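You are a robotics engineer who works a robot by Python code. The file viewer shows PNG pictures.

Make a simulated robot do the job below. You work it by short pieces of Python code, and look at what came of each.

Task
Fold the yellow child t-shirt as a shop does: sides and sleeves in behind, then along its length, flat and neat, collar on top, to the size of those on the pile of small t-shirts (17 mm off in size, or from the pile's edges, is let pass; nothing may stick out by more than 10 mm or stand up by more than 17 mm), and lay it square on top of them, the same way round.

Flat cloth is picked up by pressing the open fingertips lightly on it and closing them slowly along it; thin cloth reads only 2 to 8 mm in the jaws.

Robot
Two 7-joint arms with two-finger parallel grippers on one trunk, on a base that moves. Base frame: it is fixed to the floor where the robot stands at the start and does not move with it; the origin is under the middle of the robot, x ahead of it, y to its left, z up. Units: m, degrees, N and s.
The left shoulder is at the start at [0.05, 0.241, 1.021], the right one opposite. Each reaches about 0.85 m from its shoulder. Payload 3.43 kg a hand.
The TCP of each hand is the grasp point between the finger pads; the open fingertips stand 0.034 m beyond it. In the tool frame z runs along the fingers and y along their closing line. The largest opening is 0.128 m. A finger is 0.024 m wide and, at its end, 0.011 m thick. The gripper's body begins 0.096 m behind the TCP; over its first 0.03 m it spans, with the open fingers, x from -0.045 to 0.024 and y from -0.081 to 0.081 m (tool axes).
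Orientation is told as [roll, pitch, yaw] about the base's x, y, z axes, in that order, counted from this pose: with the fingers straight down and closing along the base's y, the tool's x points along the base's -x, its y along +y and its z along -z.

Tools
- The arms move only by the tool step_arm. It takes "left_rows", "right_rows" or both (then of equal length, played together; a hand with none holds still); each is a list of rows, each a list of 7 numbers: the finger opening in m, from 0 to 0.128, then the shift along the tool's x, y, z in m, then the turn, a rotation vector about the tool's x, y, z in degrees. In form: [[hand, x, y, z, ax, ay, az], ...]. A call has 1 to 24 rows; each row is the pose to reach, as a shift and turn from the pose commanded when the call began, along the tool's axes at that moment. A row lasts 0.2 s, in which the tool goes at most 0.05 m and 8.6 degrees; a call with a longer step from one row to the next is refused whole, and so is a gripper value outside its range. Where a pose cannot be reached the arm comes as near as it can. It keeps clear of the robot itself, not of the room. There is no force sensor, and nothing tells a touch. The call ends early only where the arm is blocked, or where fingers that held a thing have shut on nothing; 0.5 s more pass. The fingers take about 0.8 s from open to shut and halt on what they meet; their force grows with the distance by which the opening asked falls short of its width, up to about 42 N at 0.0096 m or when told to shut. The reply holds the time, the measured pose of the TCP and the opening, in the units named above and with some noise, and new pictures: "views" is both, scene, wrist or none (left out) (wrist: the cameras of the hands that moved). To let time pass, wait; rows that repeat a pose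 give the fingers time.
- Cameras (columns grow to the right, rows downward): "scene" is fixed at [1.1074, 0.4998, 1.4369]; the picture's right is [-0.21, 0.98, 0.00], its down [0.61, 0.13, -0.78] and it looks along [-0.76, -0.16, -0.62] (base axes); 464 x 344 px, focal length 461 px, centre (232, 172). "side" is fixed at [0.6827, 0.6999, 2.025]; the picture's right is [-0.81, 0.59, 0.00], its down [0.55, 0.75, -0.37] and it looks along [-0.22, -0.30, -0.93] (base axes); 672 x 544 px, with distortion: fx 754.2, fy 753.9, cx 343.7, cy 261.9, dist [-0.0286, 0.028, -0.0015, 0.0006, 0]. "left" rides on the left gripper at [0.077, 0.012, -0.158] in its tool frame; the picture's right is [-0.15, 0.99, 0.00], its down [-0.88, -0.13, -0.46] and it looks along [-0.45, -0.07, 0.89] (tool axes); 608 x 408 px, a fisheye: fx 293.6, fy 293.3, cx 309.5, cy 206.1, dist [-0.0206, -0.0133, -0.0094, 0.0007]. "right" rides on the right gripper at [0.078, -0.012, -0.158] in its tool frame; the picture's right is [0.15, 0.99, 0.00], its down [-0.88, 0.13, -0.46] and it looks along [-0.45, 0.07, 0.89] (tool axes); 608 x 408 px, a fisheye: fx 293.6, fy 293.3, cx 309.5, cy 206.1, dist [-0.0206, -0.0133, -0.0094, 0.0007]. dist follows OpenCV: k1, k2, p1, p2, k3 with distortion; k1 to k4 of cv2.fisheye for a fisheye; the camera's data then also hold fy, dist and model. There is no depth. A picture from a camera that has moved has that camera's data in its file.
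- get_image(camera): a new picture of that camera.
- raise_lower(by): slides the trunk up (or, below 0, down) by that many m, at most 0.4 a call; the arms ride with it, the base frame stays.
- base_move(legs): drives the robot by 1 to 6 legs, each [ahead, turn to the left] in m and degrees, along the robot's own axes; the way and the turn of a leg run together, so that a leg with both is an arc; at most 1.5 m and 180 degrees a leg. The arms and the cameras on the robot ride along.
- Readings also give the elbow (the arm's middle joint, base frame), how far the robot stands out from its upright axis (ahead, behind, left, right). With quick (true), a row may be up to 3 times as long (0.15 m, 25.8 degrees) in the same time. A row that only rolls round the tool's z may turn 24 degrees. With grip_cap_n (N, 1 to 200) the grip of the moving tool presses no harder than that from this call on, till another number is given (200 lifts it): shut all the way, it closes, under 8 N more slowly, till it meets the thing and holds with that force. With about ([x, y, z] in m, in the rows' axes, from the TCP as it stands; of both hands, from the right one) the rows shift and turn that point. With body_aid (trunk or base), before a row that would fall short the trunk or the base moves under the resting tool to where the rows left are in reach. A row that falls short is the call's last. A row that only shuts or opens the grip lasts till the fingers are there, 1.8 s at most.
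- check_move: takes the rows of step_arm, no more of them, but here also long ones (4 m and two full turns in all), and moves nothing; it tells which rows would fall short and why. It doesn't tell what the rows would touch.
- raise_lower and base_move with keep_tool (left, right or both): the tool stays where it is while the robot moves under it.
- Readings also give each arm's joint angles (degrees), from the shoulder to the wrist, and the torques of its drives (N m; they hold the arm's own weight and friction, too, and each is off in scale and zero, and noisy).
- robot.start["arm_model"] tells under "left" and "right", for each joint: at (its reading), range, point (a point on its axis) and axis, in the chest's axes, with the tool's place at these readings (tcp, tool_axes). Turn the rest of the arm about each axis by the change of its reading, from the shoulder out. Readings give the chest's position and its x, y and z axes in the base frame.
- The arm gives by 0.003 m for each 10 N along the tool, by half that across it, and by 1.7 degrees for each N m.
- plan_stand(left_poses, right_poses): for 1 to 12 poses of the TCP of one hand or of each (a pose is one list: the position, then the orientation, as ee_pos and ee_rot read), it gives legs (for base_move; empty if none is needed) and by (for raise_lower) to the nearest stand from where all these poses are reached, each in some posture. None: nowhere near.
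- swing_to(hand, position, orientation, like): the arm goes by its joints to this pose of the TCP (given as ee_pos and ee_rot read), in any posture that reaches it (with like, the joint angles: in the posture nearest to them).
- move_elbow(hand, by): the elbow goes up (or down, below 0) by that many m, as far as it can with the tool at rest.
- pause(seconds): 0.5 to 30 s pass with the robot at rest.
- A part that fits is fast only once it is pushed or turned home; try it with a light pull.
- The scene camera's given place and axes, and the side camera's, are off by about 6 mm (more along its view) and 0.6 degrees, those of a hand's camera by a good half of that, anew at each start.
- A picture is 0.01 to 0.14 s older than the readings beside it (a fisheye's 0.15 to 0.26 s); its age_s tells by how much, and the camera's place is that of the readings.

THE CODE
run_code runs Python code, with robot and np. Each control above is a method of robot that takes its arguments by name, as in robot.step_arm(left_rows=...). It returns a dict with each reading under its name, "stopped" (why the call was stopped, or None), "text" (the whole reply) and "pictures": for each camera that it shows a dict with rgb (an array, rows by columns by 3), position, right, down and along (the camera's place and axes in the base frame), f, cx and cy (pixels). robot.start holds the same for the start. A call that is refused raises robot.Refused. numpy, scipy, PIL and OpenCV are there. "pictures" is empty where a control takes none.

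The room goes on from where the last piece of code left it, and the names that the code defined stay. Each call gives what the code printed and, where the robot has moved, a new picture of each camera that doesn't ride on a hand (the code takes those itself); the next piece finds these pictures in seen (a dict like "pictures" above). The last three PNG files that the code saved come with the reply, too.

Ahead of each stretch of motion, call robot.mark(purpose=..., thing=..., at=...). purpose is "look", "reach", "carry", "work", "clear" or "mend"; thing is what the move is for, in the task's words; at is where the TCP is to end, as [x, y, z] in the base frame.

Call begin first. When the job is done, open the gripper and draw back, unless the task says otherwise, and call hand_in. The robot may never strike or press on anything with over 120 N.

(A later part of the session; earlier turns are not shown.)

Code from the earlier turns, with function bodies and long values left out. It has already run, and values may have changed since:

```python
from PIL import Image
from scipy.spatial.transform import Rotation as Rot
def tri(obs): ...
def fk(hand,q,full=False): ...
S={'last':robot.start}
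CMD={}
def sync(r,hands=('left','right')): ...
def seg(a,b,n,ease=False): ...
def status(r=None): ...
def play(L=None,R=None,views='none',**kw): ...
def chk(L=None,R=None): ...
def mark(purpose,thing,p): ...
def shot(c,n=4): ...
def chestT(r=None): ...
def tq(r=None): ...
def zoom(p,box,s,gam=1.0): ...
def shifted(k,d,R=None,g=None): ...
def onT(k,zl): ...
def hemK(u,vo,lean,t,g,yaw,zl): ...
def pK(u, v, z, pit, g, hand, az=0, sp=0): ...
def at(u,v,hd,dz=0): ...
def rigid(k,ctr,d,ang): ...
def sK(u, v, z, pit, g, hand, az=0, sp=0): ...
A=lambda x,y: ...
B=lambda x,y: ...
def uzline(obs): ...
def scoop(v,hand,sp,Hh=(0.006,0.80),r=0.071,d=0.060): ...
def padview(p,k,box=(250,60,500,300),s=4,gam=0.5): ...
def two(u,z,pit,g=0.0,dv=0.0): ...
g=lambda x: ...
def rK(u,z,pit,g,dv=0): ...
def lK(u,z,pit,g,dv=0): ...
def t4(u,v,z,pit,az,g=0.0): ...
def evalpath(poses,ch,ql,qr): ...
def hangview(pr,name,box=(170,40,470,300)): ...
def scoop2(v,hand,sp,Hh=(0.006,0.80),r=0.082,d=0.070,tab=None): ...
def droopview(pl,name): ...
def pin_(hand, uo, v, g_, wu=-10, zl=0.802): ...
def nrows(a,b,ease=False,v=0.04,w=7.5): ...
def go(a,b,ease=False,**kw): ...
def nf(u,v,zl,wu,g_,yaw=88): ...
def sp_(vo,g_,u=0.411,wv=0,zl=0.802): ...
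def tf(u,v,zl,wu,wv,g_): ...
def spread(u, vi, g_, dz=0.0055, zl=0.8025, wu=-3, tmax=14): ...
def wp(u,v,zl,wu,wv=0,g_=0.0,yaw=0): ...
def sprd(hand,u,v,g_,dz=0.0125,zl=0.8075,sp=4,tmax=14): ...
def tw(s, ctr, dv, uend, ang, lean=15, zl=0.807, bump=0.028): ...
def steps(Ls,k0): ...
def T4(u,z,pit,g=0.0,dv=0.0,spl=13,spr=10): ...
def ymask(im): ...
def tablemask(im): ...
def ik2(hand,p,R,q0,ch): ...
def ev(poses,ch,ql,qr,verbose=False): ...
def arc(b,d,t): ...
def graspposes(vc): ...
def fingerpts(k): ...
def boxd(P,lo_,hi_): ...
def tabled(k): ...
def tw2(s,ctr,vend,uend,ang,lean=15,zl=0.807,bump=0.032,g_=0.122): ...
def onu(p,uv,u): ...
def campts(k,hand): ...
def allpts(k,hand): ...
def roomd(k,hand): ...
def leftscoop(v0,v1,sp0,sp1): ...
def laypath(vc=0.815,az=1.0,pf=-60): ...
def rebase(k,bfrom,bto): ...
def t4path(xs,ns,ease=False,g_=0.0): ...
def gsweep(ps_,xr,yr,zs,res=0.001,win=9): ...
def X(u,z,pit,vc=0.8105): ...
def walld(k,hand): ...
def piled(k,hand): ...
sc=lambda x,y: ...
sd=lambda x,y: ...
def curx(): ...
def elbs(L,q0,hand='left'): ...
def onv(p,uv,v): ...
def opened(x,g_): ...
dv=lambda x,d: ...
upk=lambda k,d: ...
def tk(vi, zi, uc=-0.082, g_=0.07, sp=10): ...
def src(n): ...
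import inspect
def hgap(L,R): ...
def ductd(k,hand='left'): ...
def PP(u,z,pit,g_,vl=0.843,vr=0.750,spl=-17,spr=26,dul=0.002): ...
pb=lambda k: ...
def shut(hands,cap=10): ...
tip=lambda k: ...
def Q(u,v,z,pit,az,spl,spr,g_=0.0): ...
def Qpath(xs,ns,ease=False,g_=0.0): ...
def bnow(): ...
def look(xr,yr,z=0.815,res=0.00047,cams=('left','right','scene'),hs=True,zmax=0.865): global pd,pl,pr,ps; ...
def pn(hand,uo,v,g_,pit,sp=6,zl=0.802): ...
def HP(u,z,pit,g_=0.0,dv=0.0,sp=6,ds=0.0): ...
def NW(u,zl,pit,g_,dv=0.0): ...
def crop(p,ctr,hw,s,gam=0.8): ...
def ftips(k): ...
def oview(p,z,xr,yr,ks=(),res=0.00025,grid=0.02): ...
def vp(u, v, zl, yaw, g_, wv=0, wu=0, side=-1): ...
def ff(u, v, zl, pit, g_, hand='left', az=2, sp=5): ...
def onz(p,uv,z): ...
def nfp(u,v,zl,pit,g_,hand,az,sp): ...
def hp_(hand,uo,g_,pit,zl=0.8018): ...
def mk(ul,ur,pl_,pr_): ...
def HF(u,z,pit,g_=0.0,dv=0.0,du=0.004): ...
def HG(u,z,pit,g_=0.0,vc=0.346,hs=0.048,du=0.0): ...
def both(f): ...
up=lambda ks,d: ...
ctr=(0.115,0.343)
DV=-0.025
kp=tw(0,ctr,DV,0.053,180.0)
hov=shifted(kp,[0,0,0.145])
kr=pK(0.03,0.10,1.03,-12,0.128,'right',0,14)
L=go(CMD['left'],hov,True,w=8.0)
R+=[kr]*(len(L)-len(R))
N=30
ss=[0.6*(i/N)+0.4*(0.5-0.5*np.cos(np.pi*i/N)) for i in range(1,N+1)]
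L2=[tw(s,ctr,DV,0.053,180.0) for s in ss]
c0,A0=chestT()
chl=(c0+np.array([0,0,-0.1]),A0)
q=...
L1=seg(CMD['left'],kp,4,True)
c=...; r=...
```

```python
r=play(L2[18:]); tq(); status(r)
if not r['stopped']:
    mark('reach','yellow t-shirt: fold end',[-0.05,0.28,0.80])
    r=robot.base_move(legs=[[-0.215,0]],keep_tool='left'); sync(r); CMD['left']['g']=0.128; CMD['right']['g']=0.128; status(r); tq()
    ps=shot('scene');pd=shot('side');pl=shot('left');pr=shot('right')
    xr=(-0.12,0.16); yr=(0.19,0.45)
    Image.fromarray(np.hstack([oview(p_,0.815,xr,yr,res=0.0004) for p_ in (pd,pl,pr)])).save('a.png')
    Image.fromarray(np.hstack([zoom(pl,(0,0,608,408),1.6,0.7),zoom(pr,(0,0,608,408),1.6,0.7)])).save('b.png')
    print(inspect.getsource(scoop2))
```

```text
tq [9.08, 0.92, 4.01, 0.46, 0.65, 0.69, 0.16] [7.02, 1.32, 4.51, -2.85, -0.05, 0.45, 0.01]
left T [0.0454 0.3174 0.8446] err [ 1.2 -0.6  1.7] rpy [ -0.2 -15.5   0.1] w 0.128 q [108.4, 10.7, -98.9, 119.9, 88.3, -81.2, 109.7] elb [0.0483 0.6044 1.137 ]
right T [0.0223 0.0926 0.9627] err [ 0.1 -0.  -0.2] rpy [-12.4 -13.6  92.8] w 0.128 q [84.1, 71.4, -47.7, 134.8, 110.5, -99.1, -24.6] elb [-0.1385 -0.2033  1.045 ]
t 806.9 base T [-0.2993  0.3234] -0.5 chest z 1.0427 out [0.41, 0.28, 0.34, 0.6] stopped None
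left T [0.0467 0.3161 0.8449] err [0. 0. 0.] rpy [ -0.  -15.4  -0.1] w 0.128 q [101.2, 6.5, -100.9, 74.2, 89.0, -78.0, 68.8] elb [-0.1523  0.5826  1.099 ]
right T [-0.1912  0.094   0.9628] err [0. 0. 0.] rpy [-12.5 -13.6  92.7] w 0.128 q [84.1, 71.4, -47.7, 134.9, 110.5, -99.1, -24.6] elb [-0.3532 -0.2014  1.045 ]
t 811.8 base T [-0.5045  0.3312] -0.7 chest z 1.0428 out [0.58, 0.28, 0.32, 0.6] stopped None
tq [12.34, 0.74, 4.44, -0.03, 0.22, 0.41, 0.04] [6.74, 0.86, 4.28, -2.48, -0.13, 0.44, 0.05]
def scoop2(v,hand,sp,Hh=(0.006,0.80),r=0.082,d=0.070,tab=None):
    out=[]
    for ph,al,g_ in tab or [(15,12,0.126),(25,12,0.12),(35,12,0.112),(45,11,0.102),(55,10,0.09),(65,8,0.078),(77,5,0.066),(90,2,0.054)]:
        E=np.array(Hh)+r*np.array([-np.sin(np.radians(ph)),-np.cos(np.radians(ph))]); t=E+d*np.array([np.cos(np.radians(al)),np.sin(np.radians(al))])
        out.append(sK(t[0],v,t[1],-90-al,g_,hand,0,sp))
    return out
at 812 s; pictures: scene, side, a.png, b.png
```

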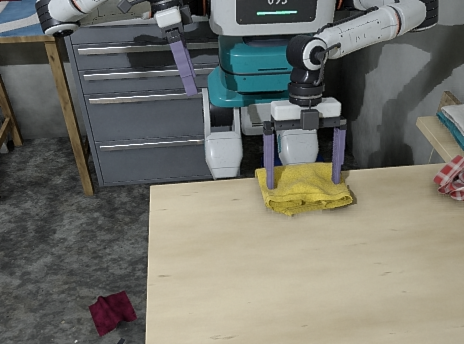

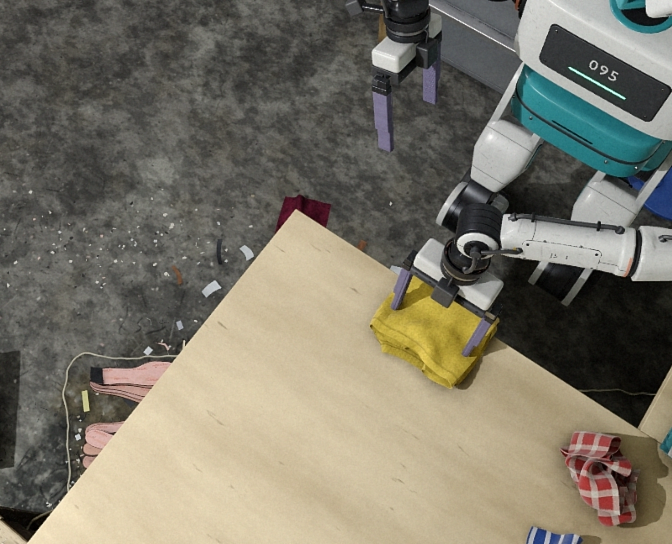

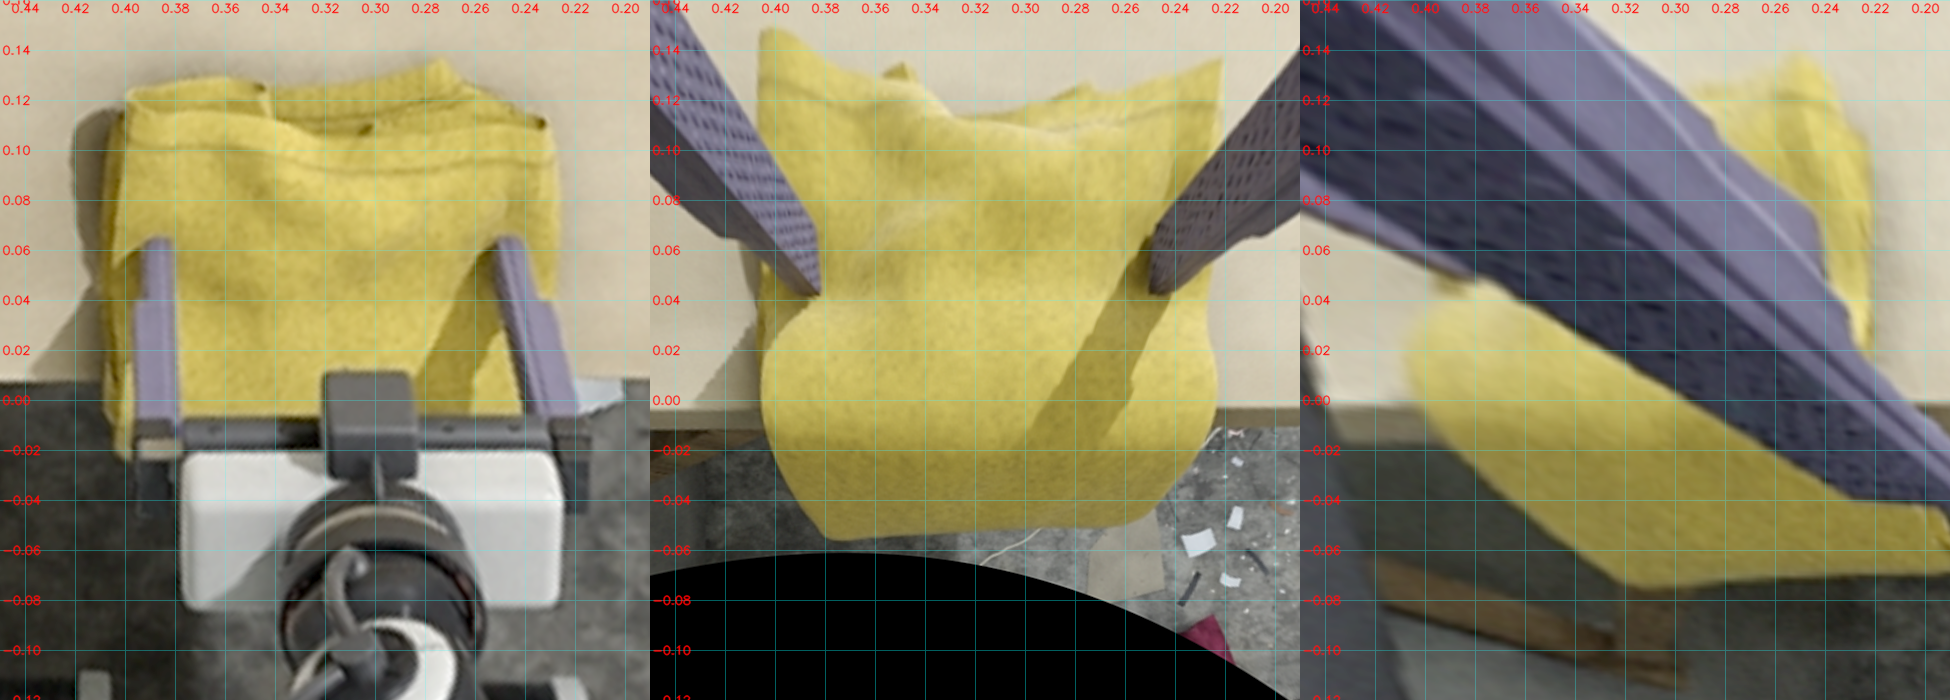

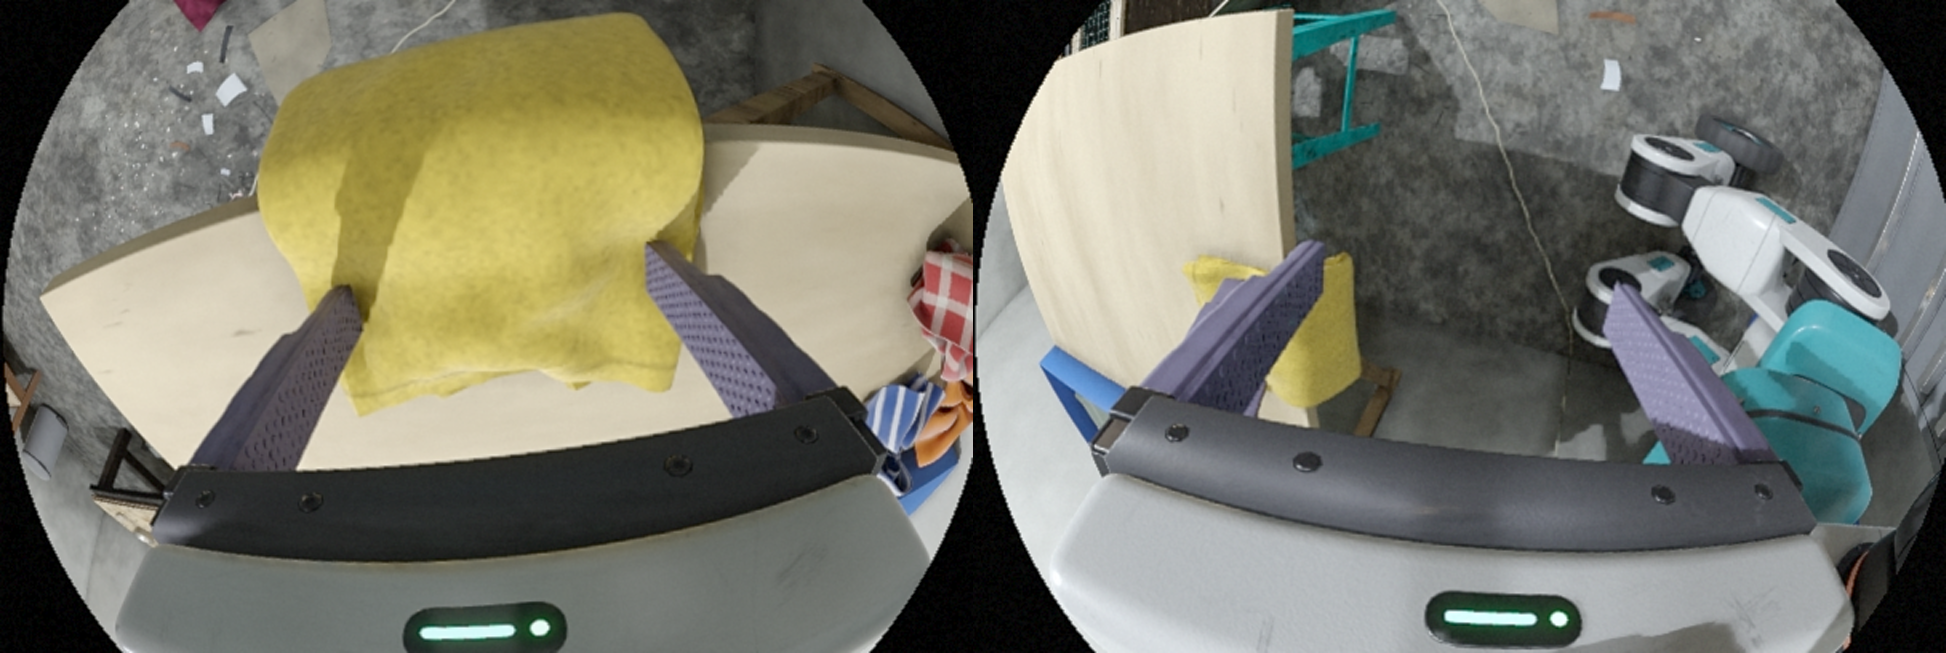

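```python
vr,vl=0.276,0.359
k1=sK(-0.085,vr,0.70,-98,0.128,'right',0,10)
km=pK(-0.09,vr-0.135,0.82,-32,0.128,'right',0,13); km2=pK(-0.08,vr-0.055,0.775,-68,0.128,'right',0,11)
R=seg(CMD['right'],km,6)+seg(km,km2,6)+seg(km2,k1,6,True)
cb=lambda k:boxd(fingerpts(k),(-0.062,0.222,0.73),(0.02,0.41,0.835))
print(steps(R,CMD['right']),hgap([CMD['left']]*len(R),R))
print('table',[round(float(tabled(k)),3) for k in R]); print('cloth',[round(float(cb(k)),3) for k in R])
c=chk(None,R)
if 'every row is in reach' in c['text'] and min(cb(k) for k in R)>0.003 and min(tabled(k) for k in R)>0.01:
    mark('reach','yellow t-shirt: fold end',k1['p'])
    r=play(None,R); status(r)
    pr=shot('right');pl=shot('left'); hangview(pr,'a.png',(150,30,470,300))
```

```text
(np.float64(0.02455214396707584), np.float64(6.253391609280475)) 0.07748365195525911
table [0.165, 0.144, 0.124, 0.104, 0.085, 0.065, 0.065, 0.065, 0.065, 0.066, 0.067, 0.07, 0.074, 0.081, 0.09, 0.098, 0.106, 0.112]
cloth [0.147, 0.129, 0.112, 0.097, 0.084, 0.072, 0.059, 0.045, 0.032, 0.018, 0.005, 0.0, 0.001, 0.004, 0.014, 0.024, 0.033, 0.036]
right hand would fall short: row 7, 8, 9, 10, 11, 12, 13, 14, 15, 16, 17, 18 (row 7: joint 4 at its end (1 is at the shoulder); short by 0.009 m and 3.0 degrees; another posture of the arm reaches the last pose; with body_aid the robot looks for a place from which the rows are in reach)
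at 812 s; pictures: scene, side
```

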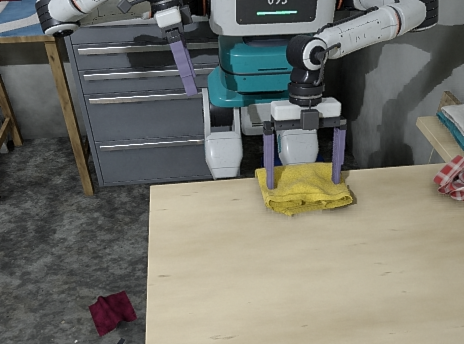

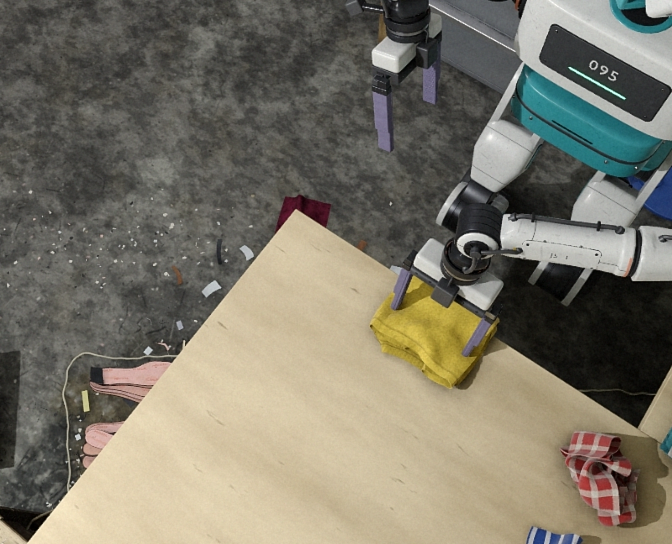

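```python
km=pK(-0.058,vr-0.14,0.805,-32,0.128,'right',0,13); km2=pK(-0.07,vr-0.085,0.745,-68,0.128,'right',0,11); km3=sK(-0.088,vr-0.03,0.69,-90,0.128,'right',0,10)
R=seg(CMD['right'],km,6)+seg(km,km2,6)+seg(km2,km3,4)+seg(km3,k1,3)
print(steps(R,CMD['right']),hgap([CMD['left']]*len(R),R))
print('table',[round(float(tabled(k)),3) for k in R]); print('cloth',[round(float(cb(k)),3) for k in R])
c=chk(None,R)
if 'every row is in reach' in c['text'] and min(cb(k) for k in R)>0.003 and min(tabled(k) for k in R)>0.01:
    mark('reach','yellow t-shirt: fold end',k1['p'])
    r=play(None,R); status(r)
    pr=shot('right');pl=shot('left'); hangview(pr,'a.png',(150,30,470,300))
```

```text
(np.float64(0.029520969474537286), np.float64(6.008945943284378)) 0.08013901891544502
table [0.159, 0.134, 0.109, 0.085, 0.061, 0.037, 0.034, 0.033, 0.034, 0.038, 0.042, 0.049, 0.061, 0.073, 0.084, 0.095, 0.101, 0.106, 0.112]
cloth [0.145, 0.125, 0.109, 0.095, 0.084, 0.075, 0.065, 0.056, 0.047, 0.038, 0.029, 0.019, 0.006, 0.004, 0.012, 0.024, 0.029, 0.034, 0.036]
right hand would fall short: row 9, 10, 11, 15 (row 9: joint 4 at its end (1 is at the shoulder); short by 0.008 m and 3.0 degrees; another posture of the arm reaches the last pose; with body_aid the robot looks for a place from which the rows are in reach)
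at 812 s; pictures: scene, side
```

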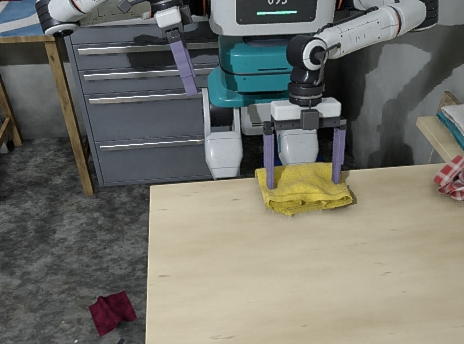

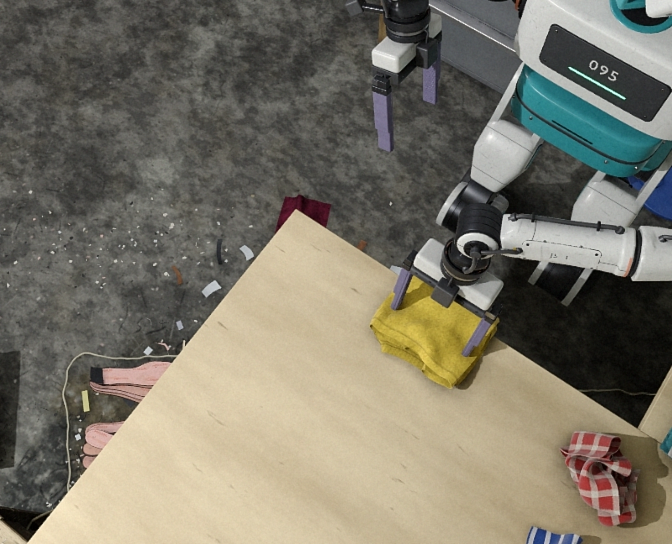

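```python
def wdist(k,hand,du=0.0):
    c0,A0=chestT(); q,e,pts=ik2(hand,k['p'],k['R'],np.array(S['last'][hand+'_joint angles'],float),(c0+np.array([du,0,0]),A0)); return q[3],e
c0,A0=chestT()
q=np.array(S['last']['right_joint angles'],float); _,_,pts=fk('right',q,True); P=pts@A0.T+c0; print(np.round(P,3), np.linalg.norm(P[5]-P[0]), np.linalg.norm(P[5]-CMD['right']['p']))
SH={'right':P[1]}; _,_,pts=fk('left',np.array(S['last']['left_joint angles'],float),True); SH['left']=(pts@A0.T+c0)[1]
WL=np.linalg.norm(P[5]-CMD['right']['p'])
wd=lambda k,h,du=0.0:round(float(np.linalg.norm(k['p']-k['R'][:,2]*WL-SH[h]-[du,0,0])),3)
print([wd(k,'right') for k in R])
T4b=lambda u,z,pit,g_=0.0:(pK(u,vl,z,pit,g_,'left',0,13),pK(u,vr,z,pit,g_,'right',0,10))
for x in [(-0.011,0.813,-91),(-0.012,0.84,-78),(-0.012,0.89,-52),(-0.012,0.935,-28),(-0.02,0.965,-6)]:
    l,r_=T4b(*x); print(x,wd(l,'left'),wd(r_,'right'))
kb=pK(-0.045,vl+0.107,0.885,-25,0.128,'left',0,13); kb2=pK(-0.06,vl+0.107,0.79,-62,0.128,'left',0,11); kl1=sK(-0.06,vl+0.087,0.722,-98,0.128,'left',0,10)
print([wd(k,'left') for k in seg(kb,kb2,6)+seg(kb2,kl1,6)],[wd(k,'left',-0.025) for k in seg(kb,kb2,6)+seg(kb2,kl1,6)])
```

```text
[[-0.463  0.153  1.043]
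 [-0.464  0.089  1.043]
 [-0.435  0.     1.04 ]
 [-0.354 -0.202  1.045]
 [-0.307 -0.132  1.096]
 [-0.24   0.038  1.187]
 [-0.229  0.051  1.134]] 0.2893996758089678 0.23591491634009815
[0.263, 0.258, 0.255, 0.256, 0.26, 0.267, 0.246, 0.23, 0.223, 0.224, 0.235, 0.253, 0.267, 0.285, 0.305, 0.328, 0.339, 0.351, 0.362]
(-0.011, 0.813, -91) 0.334 0.331
(-0.012, 0.84, -78) 0.284 0.28
(-0.012, 0.89, -52) 0.283 0.28
(-0.012, 0.935, -28) 0.377 0.378
(-0.02, 0.965, -6) 0.474 0.477
[0.283, 0.254, 0.23, 0.215, 0.209, 0.215, 0.224, 0.238, 0.257, 0.279, 0.303, 0.33] [0.307, 0.279, 0.255, 0.238, 0.231, 0.235, 0.242, 0.254, 0.271, 0.291, 0.315, 0.34]
at 812 s; pictures: none, as the robot has not moved
```

```python
km=pK(-0.085,vr-0.14,0.81,-22,0.128,'right',0,13); km2=pK(-0.075,vr-0.125,0.725,-40,0.128,'right',0,12); km3=pK(-0.07,vr-0.09,0.715,-70,0.128,'right',0,11); km4=sK(-0.09,vr-0.035,0.685,-90,0.128,'right',0,10)
R=seg(CMD['right'],km,5)+seg(km,km2,3)+seg(km2,km3,4)+seg(km3,km4,3)+seg(km4,k1,3)
print(steps(R,CMD['right']),hgap([CMD['left']]*len(R),R),[wd(k,'right') for k in R])
print('table',[round(float(roomd(k,'right')),3) for k in R]); print('cloth',[round(float(cb(k)),3) for k in R])
c=chk(None,R)
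if 'every row is in reach' in c['text'] and min(cb(k) for k in R)>0.003 and min(roomd(k,'right') for k in R)>0.012:
    mark('reach','yellow t-shirt: fold end',k1['p'])
    r=play(None,R); status(r)
    pr=shot('right');pl=shot('left'); hangview(pr,'a.png',(150,30,470,300))
```

```text
(np.float64(0.031545964530308016), np.float64(7.504069931136586)) 0.09910819092915962 [0.267, 0.265, 0.267, 0.272, 0.281, 0.26, 0.249, 0.248, 0.243, 0.247, 0.26, 0.282, 0.294, 0.31, 0.33, 0.341, 0.351, 0.362]
table [0.156, 0.127, 0.098, 0.07, 0.041, 0.026, 0.023, 0.025, 0.029, 0.035, 0.042, 0.05, 0.065, 0.081, 0.097, 0.102, 0.107, 0.112]
cloth [0.141, 0.119, 0.099, 0.085, 0.074, 0.069, 0.064, 0.059, 0.051, 0.042, 0.033, 0.024, 0.006, 0.014, 0.026, 0.03, 0.034, 0.036]
every row is in reach
left T [0.0466 0.316  0.8463] err [-0.1 -0.1  1.4] rpy [ -0.  -15.5  -0.1] w 0.128 q [101.3, 6.5, -100.9, 74.3, 89.0, -78.2, 68.9] elb [-0.1523  0.5826  1.1   ]
right T [-0.1266  0.2703  0.7586] err [ 0.4  0.2 -0.1] rpy [-97.9   1.2  99.6] w 0.128 q [18.1, 32.8, -89.8, 114.7, -81.3, -78.1, 8.3] elb [-0.3804 -0.0634  0.785 ]
t 816.5 base T [-0.5046  0.3312] -0.7 chest z 1.0427 out [0.58, 0.28, 0.32, 0.45] stopped None
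at 816 s; pictures: scene, side, a.png
```

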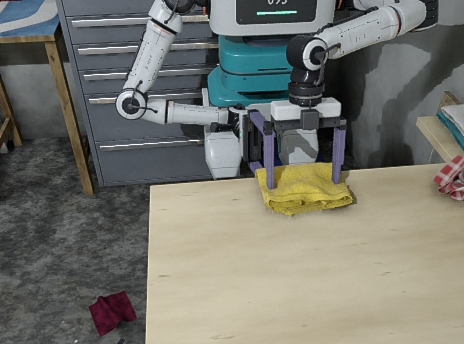

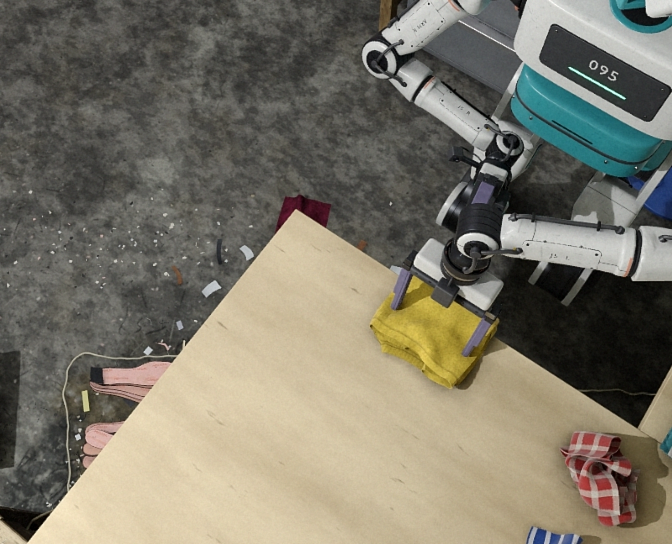

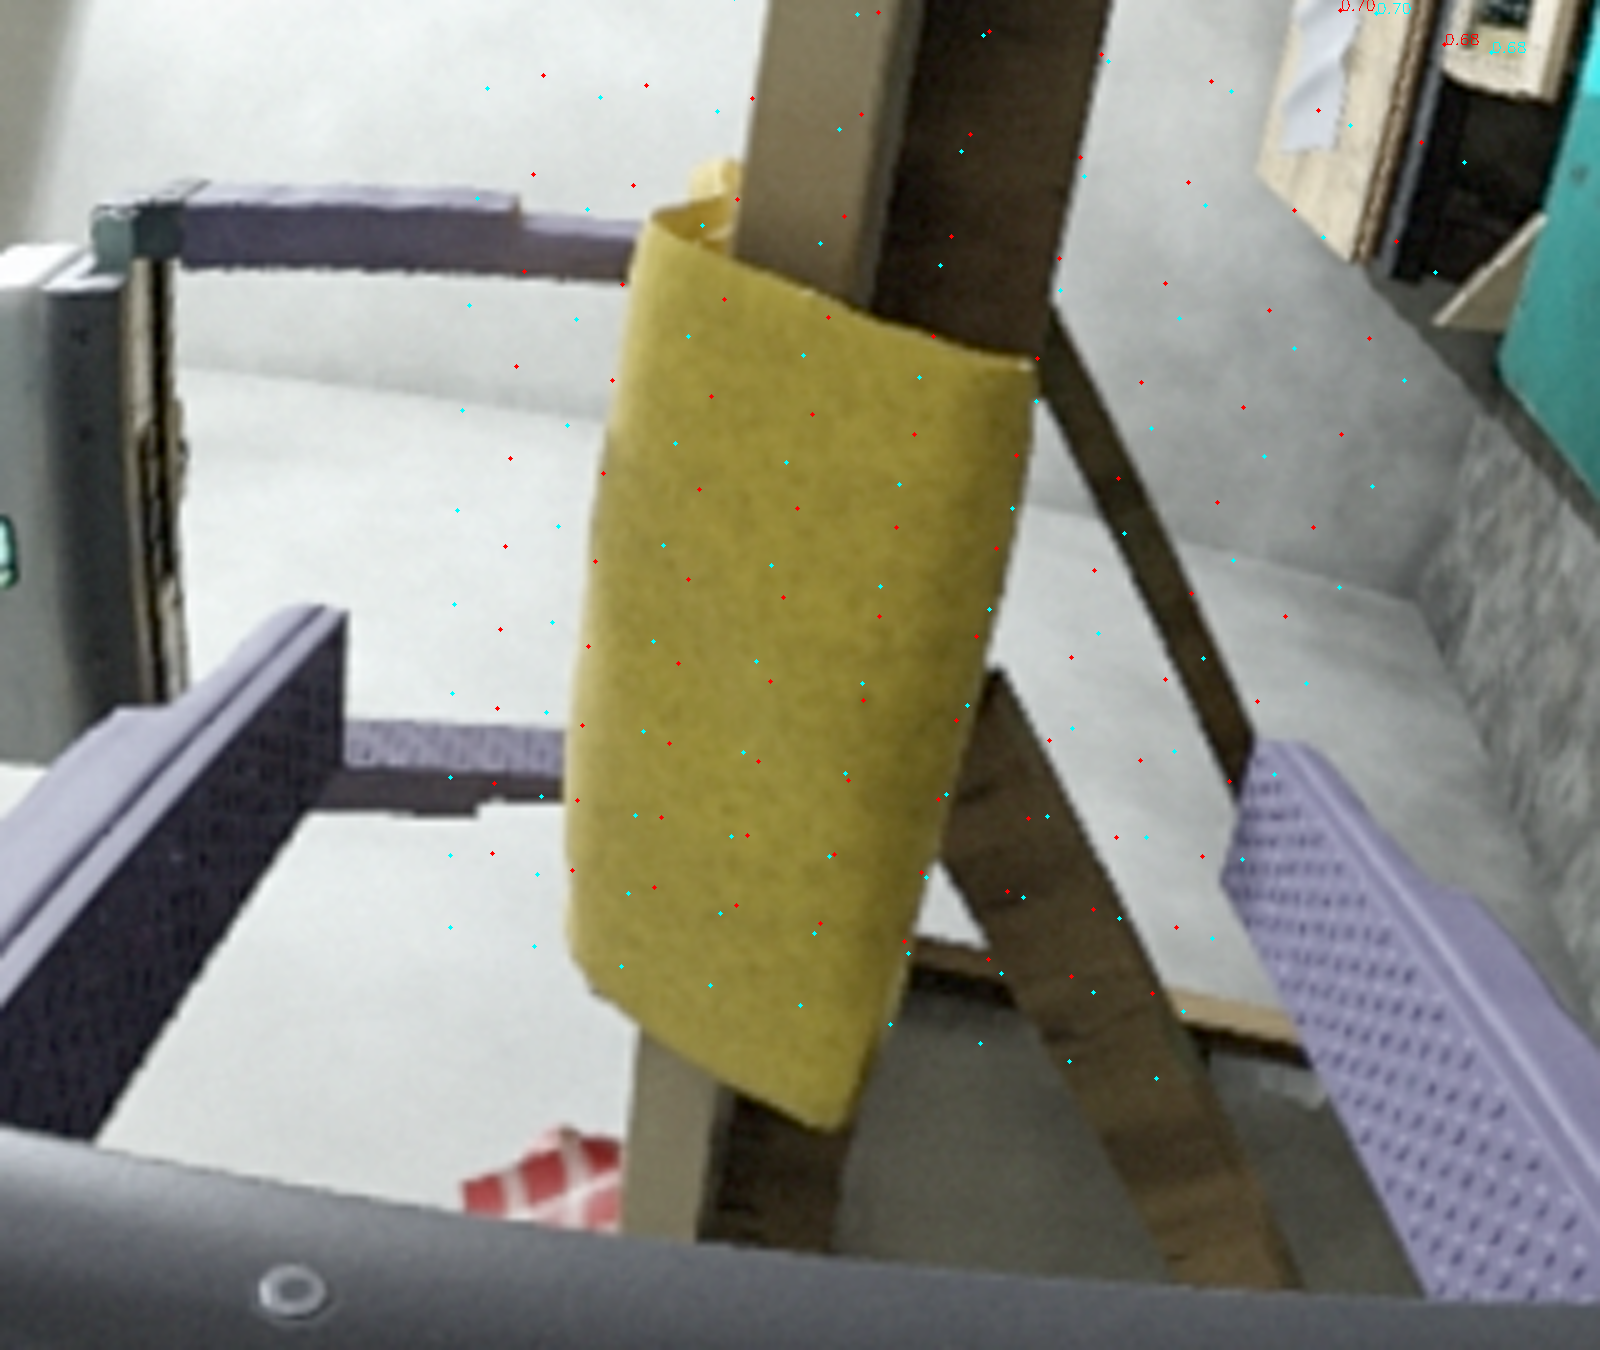

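```python
print(tri([(pr,np.array([356,103.])),(pl,np.array([187,53.]))]),tri([(pr,np.array([317,255.6])),(pl,np.array([410,14.]))]))
kin=sK(0.036,vr,0.732,-102,0.126,'right',0,10)
R=seg(CMD['right'],kin,6,True)+scoop2(vr,'right',10,Hh=(0.003,0.80),tab=[(35,12,0.112),(45,11,0.102),(55,10,0.09),(65,8,0.078),(77,5,0.066),(90,2,0.054)])+[sK(-0.010,vr,0.803,-91,0.046,'right',0,10)]
print(steps(R,CMD['right']),'table',[round(float(tabled(k)),3) for k in R],hgap([CMD['left']]*len(R),R))
c=chk(None,R)
if 'every row is in reach' in c['text'] and min(tabled(k) for k in R)>0.006:
    mark('reach','yellow t-shirt: fold end',R[-1]['p'])
    r=play(None,R); status(r)
    pr=shot('right');pl=shot('left')
    a=padview(pr,CMD['right']); b_=zoom(pl,(150,0,470,320),3,0.8)
    Image.fromarray(np.hstack([a,b_])).save('a.png')
```

```text
(array([-0.0394,  0.2308,  0.7427]), [array([-0.2, -1.3]), array([ 1.1, -0.7])]) (array([-0.0421,  0.4086,  0.7469]), [array([-1.3,  3.2]), array([-3.2,  2.9])])
(np.float64(0.02510406360282), np.float64(3.0000000000000107)) table [0.1, 0.083, 0.066, 0.055, 0.046, 0.031, 0.03, 0.022, 0.013, 0.008, 0.012, 0.015, 0.016] 0.02213874893259142
every row is in reach
left T [0.0468 0.3161 0.846 ] err [ 0.1 -0.   1.1] rpy [ -0.  -15.5  -0.1] w 0.128 q [101.3, 6.5, -100.9, 74.3, 89.0, -78.2, 68.9] elb [-0.1523  0.5826  1.1   ]
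right T [-0.0436  0.2699  0.8255] err [ 0.3 -0.2  0.1] rpy [-90.9   0.  100.1] w 0.0465 q [29.2, 33.3, -78.7, 124.0, -54.1, -71.6, -5.6] elb [-0.3298 -0.0668  0.809 ]
t 819.4 base T [-0.5046  0.3312] -0.7 chest z 1.0424 out [0.58, 0.28, 0.32, 0.46] stopped None
at 820 s; pictures: scene, side, a.png
```

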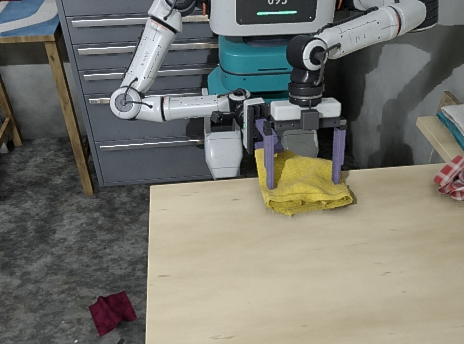

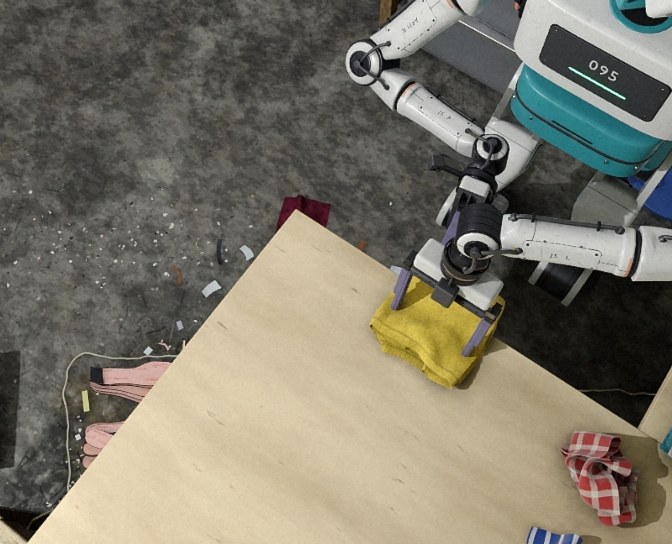

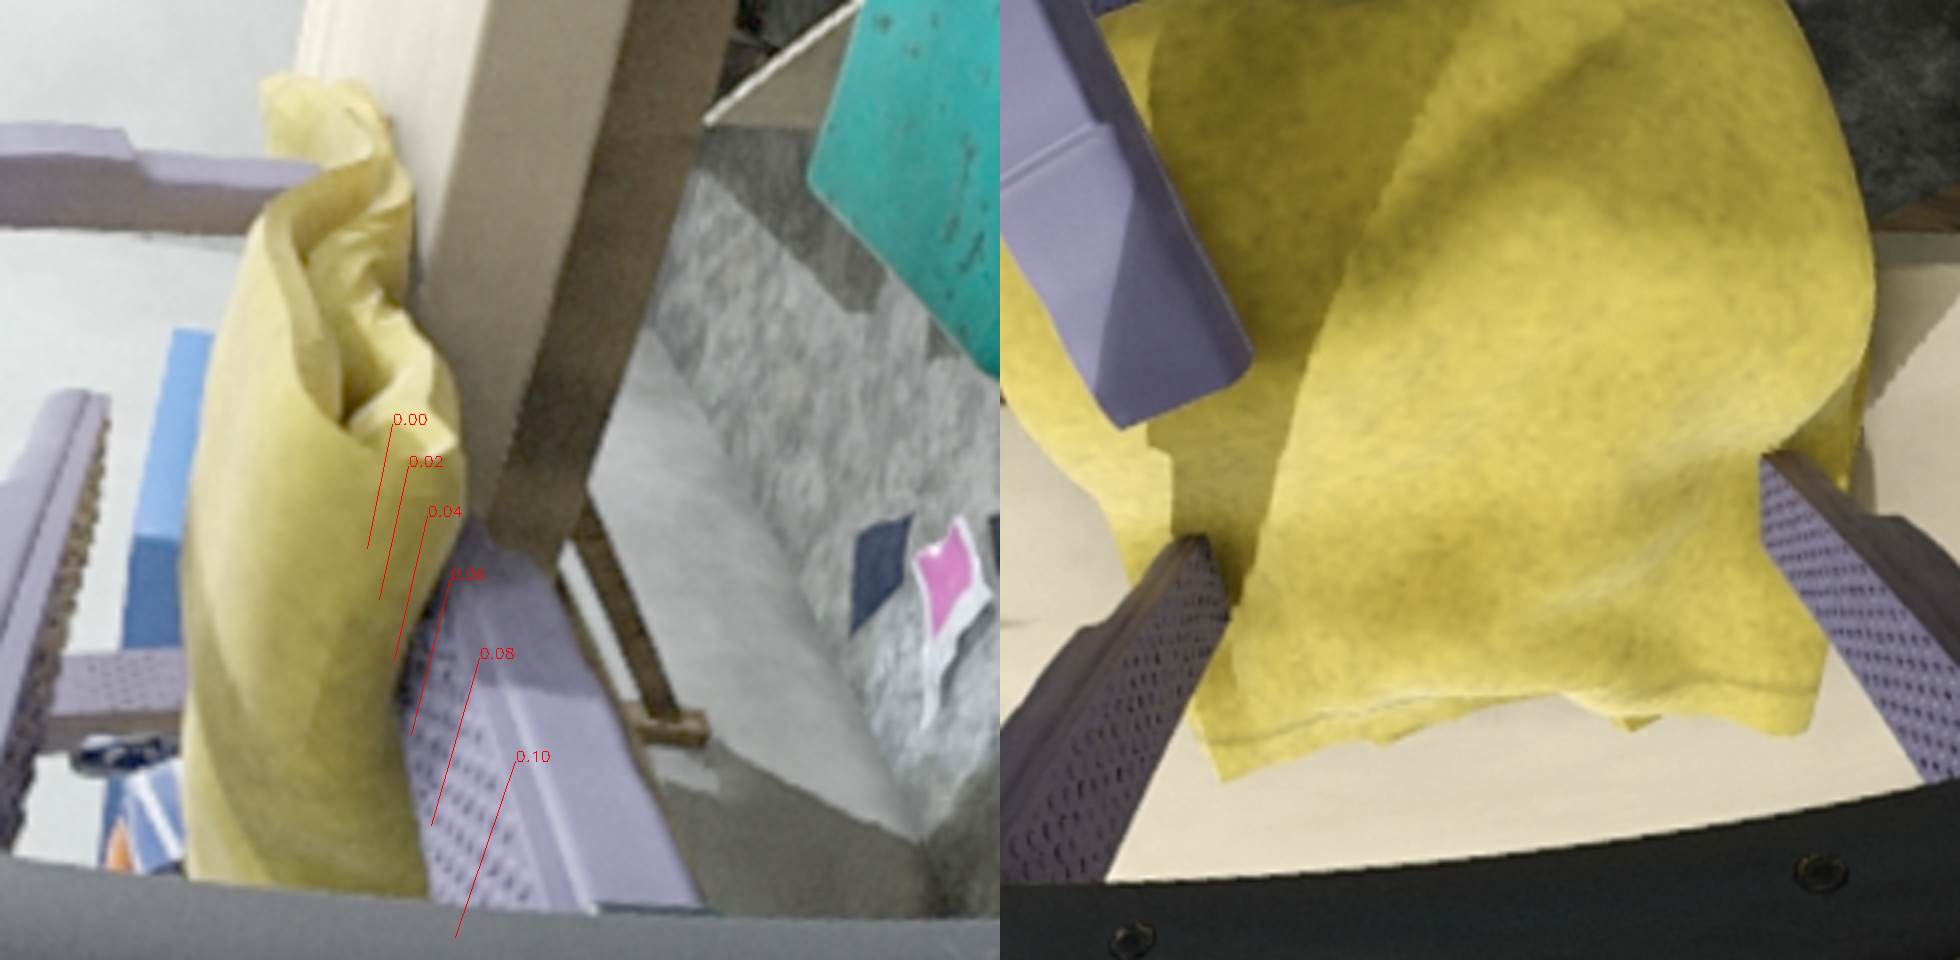

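```python
kc=pK(-0.011,vr,0.813,-91,0.02,'right',0,10)
k0=CMD['left']; ku=shifted(k0,[0,0,0.05])
kb=pK(-0.05,vl+0.115,0.875,-18,0.128,'left',0,12); kb1=pK(-0.08,vl+0.125,0.80,-24,0.128,'left',0,12); kb2=pK(-0.072,vl+0.12,0.725,-40,0.128,'left',0,12); kb3=pK(-0.06,vl+0.10,0.72,-70,0.128,'left',0,11)
kl1=sK(-0.06,vl+0.087,0.715,-98,0.128,'left',0,10)
L=seg(k0,ku,2)+go(ku,kb,w=8)+seg(kb,kb1,2)+seg(kb1,kb2,3)+seg(kb2,kb3,4)+seg(kb3,kl1,5,True)
cb2=lambda k:boxd(fingerpts(k),(-0.09,0.222,0.75),(0.14,0.41,0.84))
print(steps(L,k0),[wd(k,'left') for k in L]); print('room',[round(float(roomd(k,'left')),3) for k in L]); print('cloth',[round(float(cb2(k)),3) for k in L]); print(hgap(L,[kc]*len(L)))
mark('reach','yellow t-shirt: grasp the fold end',kc['p'])
r=play(None,seg(CMD['right'],kc,2),grip_cap_n=200); r=shut(['right'],10); status(r)
c=chk(L)
if 0.002<r['right_gripper_width']<0.016 and 'every row is in reach' in c['text'] and min(roomd(k,'left') for k in L[2:])>0.012 and min(cb2(k) for k in L[2:])>0.004 and hgap(L,[kc]*len(L))>0.01:
    mark('reach','yellow t-shirt: fold end',kl1['p'])
    r=play(L,grip_cap_n=200); status(r)
    pr=shot('right');pl=shot('left');pd=shot('side')
    Image.fromarray(np.hstack([zoom(pl,(130,60,490,340),3,0.7),crop(pd,(0.02,0.32,0.815),(70,70),6)])).save('a.png')
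```

```text
(np.float64(0.04189043934161661), np.float64(8.25705717610076)) [0.513, 0.516, 0.496, 0.476, 0.456, 0.437, 0.419, 0.402, 0.387, 0.373, 0.36, 0.349, 0.339, 0.303, 0.272, 0.256, 0.248, 0.248, 0.244, 0.249, 0.262, 0.282, 0.287, 0.298, 0.312, 0.326, 0.336]
room [0.033, 0.058, 0.057, 0.056, 0.058, 0.063, 0.069, 0.077, 0.08, 0.083, 0.086, 0.089, 0.091, 0.058, 0.033, 0.02, 0.019, 0.022, 0.024, 0.028, 0.034, 0.04, 0.046, 0.058, 0.07, 0.084, 0.091]
cloth [0.0, 0.019, 0.018, 0.017, 0.016, 0.014, 0.013, 0.012, 0.011, 0.01, 0.017, 0.035, 0.059, 0.062, 0.062, 0.061, 0.059, 0.057, 0.052, 0.047, 0.042, 0.037, 0.035, 0.032, 0.029, 0.026, 0.024]
0.023236416872367122
left T [0.0467 0.316  0.846 ] err [-0.  -0.1  1.1] rpy [ -0.  -15.5  -0.1] w 0.128 q [101.4, 6.5, -100.8, 74.3, 89.0, -78.2, 68.9] elb [-0.1523  0.5826  1.1   ]
right T [-0.0439  0.2702  0.8121] err [ 0.6  0.1 -0.3] rpy [-91.1   0.1 100.1] w 0.0125 q [28.9, 33.3, -80.1, 122.0, -56.0, -71.3, -3.1] elb [-0.332  -0.0671  0.808 ]
t 821.5 base T [-0.5045  0.3312] -0.7 chest z 1.042 out [0.58, 0.28, 0.32, 0.46] stopped None
every row is in reach
left T [-0.1026  0.4522  0.7738] err [-0.6  0.3  0.1] rpy [ 97.7   1.4 -99.9] w 0.128 q [47.2, 41.4, -118.1, 121.1, -68.3, -95.2, 20.0] elb [-0.282   0.7606  0.87  ]
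right T [-0.0437  0.2701  0.8121] err [ 0.8 -0.  -0.3] rpy [-91.    0.1 100.1] w 0.0125 q [28.9, 33.3, -80.2, 121.8, -56.1, -71.3, -3.0] elb [-0.332  -0.0671  0.809 ]
t 827.8 base T [-0.5045  0.3312] -0.7 chest z 1.0432 out [0.5, 0.28, 0.5, 0.46] stopped None
at 828 s; pictures: scene, side, a.png
```

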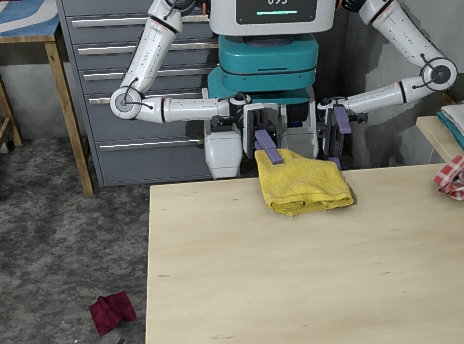

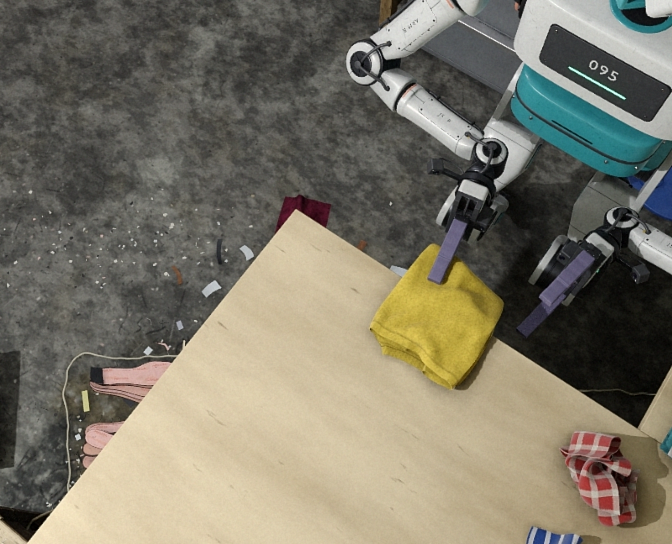

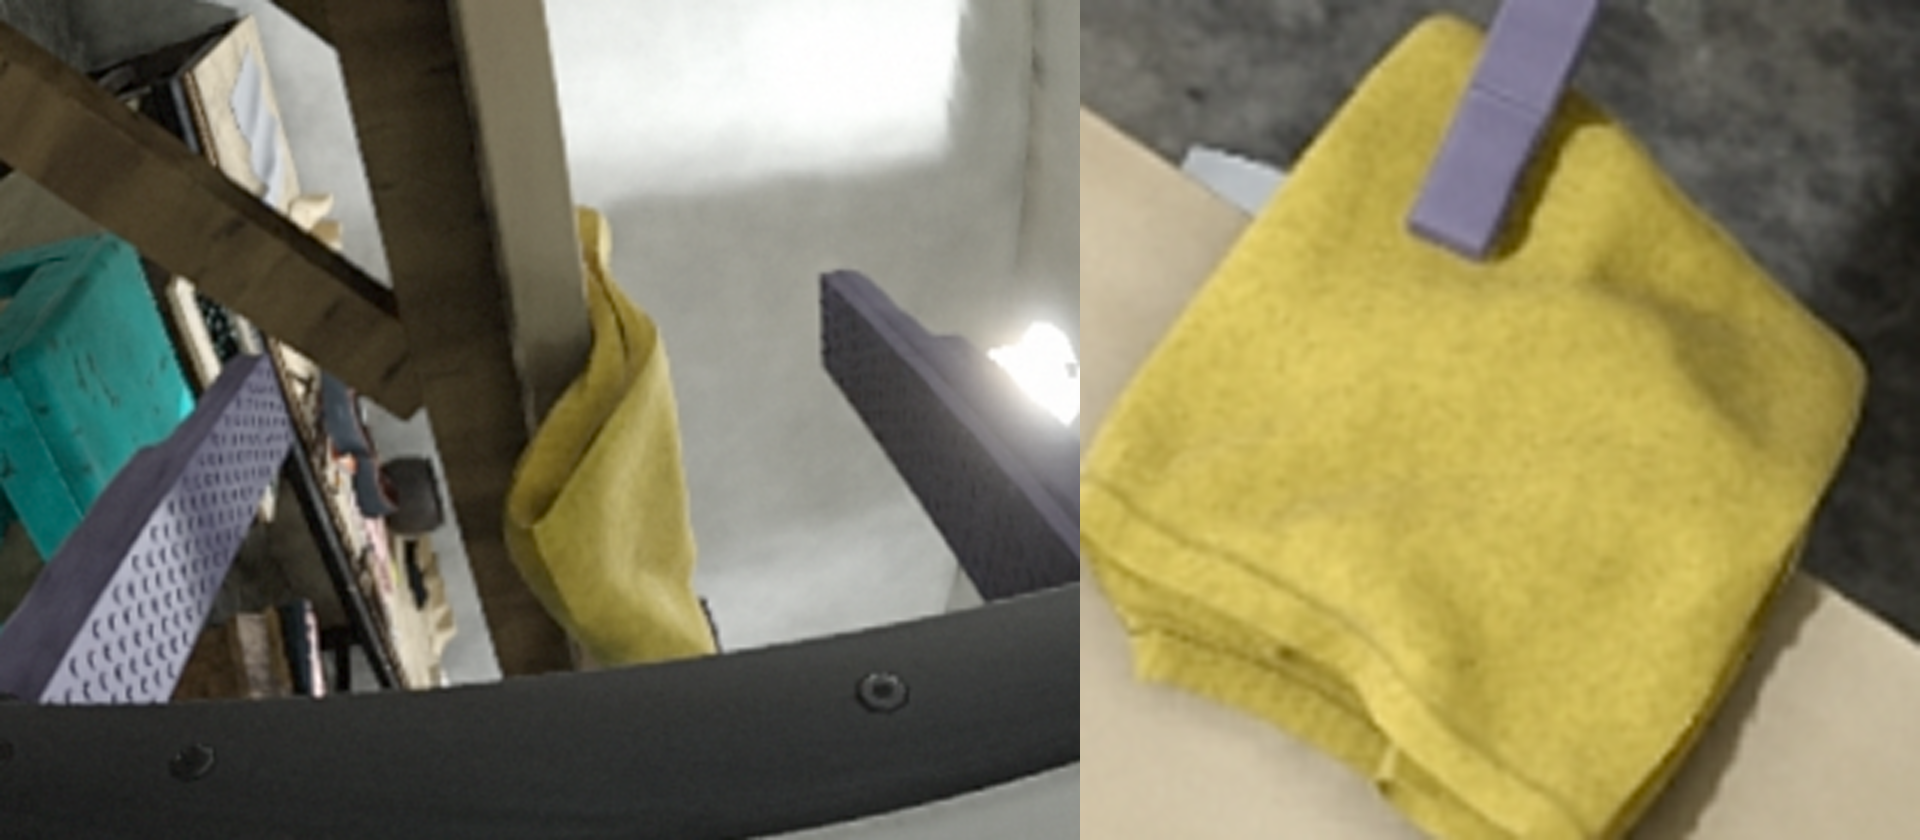

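```python
def leftscoop2(v0,v1,sp0,sp1,du=0.0):
    kin=sK(0.014+du,v0,0.742,-100,0.118,'left',0,sp0)
    tab=[(55,10,0.10),(65,8,0.082),(77,5,0.066),(90,2,0.05)]
    out=seg(CMD['left'],kin,6,True)
    for i,t_ in enumerate(tab):
        s=i/3; out+=scoop2(v0+(v1-v0)*s,'left',sp0+(sp1-sp0)*s,Hh=(0.005+du,0.80),tab=[t_])
    return out+[sK(-0.010+du,v1,0.803,-91,0.036,'left',0,sp1),pK(-0.011+du,v1,0.813,-91,0.02,'left',0,sp1)]
L=leftscoop2(vl-0.007,vl,11,13)
print(steps(L,CMD['left']),[round(float(roomd(k,'left')),3) for k in L],hgap(L,[CMD['right']]*len(L)))
c=chk(L)
if 'every row is in reach' in c['text'] and min(roomd(k,'left') for k in L)>0.005 and hgap(L,[CMD['right']]*len(L))>0.012:
    mark('reach','yellow t-shirt: grasp the fold end',L[-1]['p'])
    r=play(L,grip_cap_n=200); print(r['left_gripper_width'])
    r=shut(['left'],10); status(r)
    pr=shot('right');pl=shot('left');pd=shot('side')
    xr=(-0.11,0.15); yr=(0.20,0.44)
    a=oview(pd,0.818,xr,yr,res=0.00033); b_=zoom(pl,(180,60,460,320),3,0.7); h=min(a.shape[0],b_.shape[0])
    Image.fromarray(np.hstack([a[:h],b_[:h]])).save('a.png')
```

```text
(np.float64(0.02506286125362402), np.float64(3.073164964728643)) [0.083, 0.07, 0.057, 0.046, 0.039, 0.036, 0.012, 0.006, 0.01, 0.012, 0.015, 0.016] 0.03490716793716499
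every row is in reach
0.0205
left T [-0.0446  0.3666  0.8118] err [-0.5 -0.1 -0.6] rpy [  91.     0.1 -103. ] w 0.0102 q [53.7, 30.7, -106.3, 121.2, -47.1, -87.4, 10.2] elb [-0.2367  0.7104  0.875 ]
right T [-0.0438  0.2702  0.812 ] err [ 0.7  0.1 -0.4] rpy [-91.    0.1 100.2] w 0.0125 q [28.9, 33.3, -80.2, 121.8, -56.1, -71.2, -2.9] elb [-0.332  -0.0671  0.809 ]
t 832.5 base T [-0.5045  0.3312] -0.7 chest z 1.0434 out [0.5, 0.28, 0.45, 0.46] stopped None
at 832 s; pictures: scene, side, a.png
```

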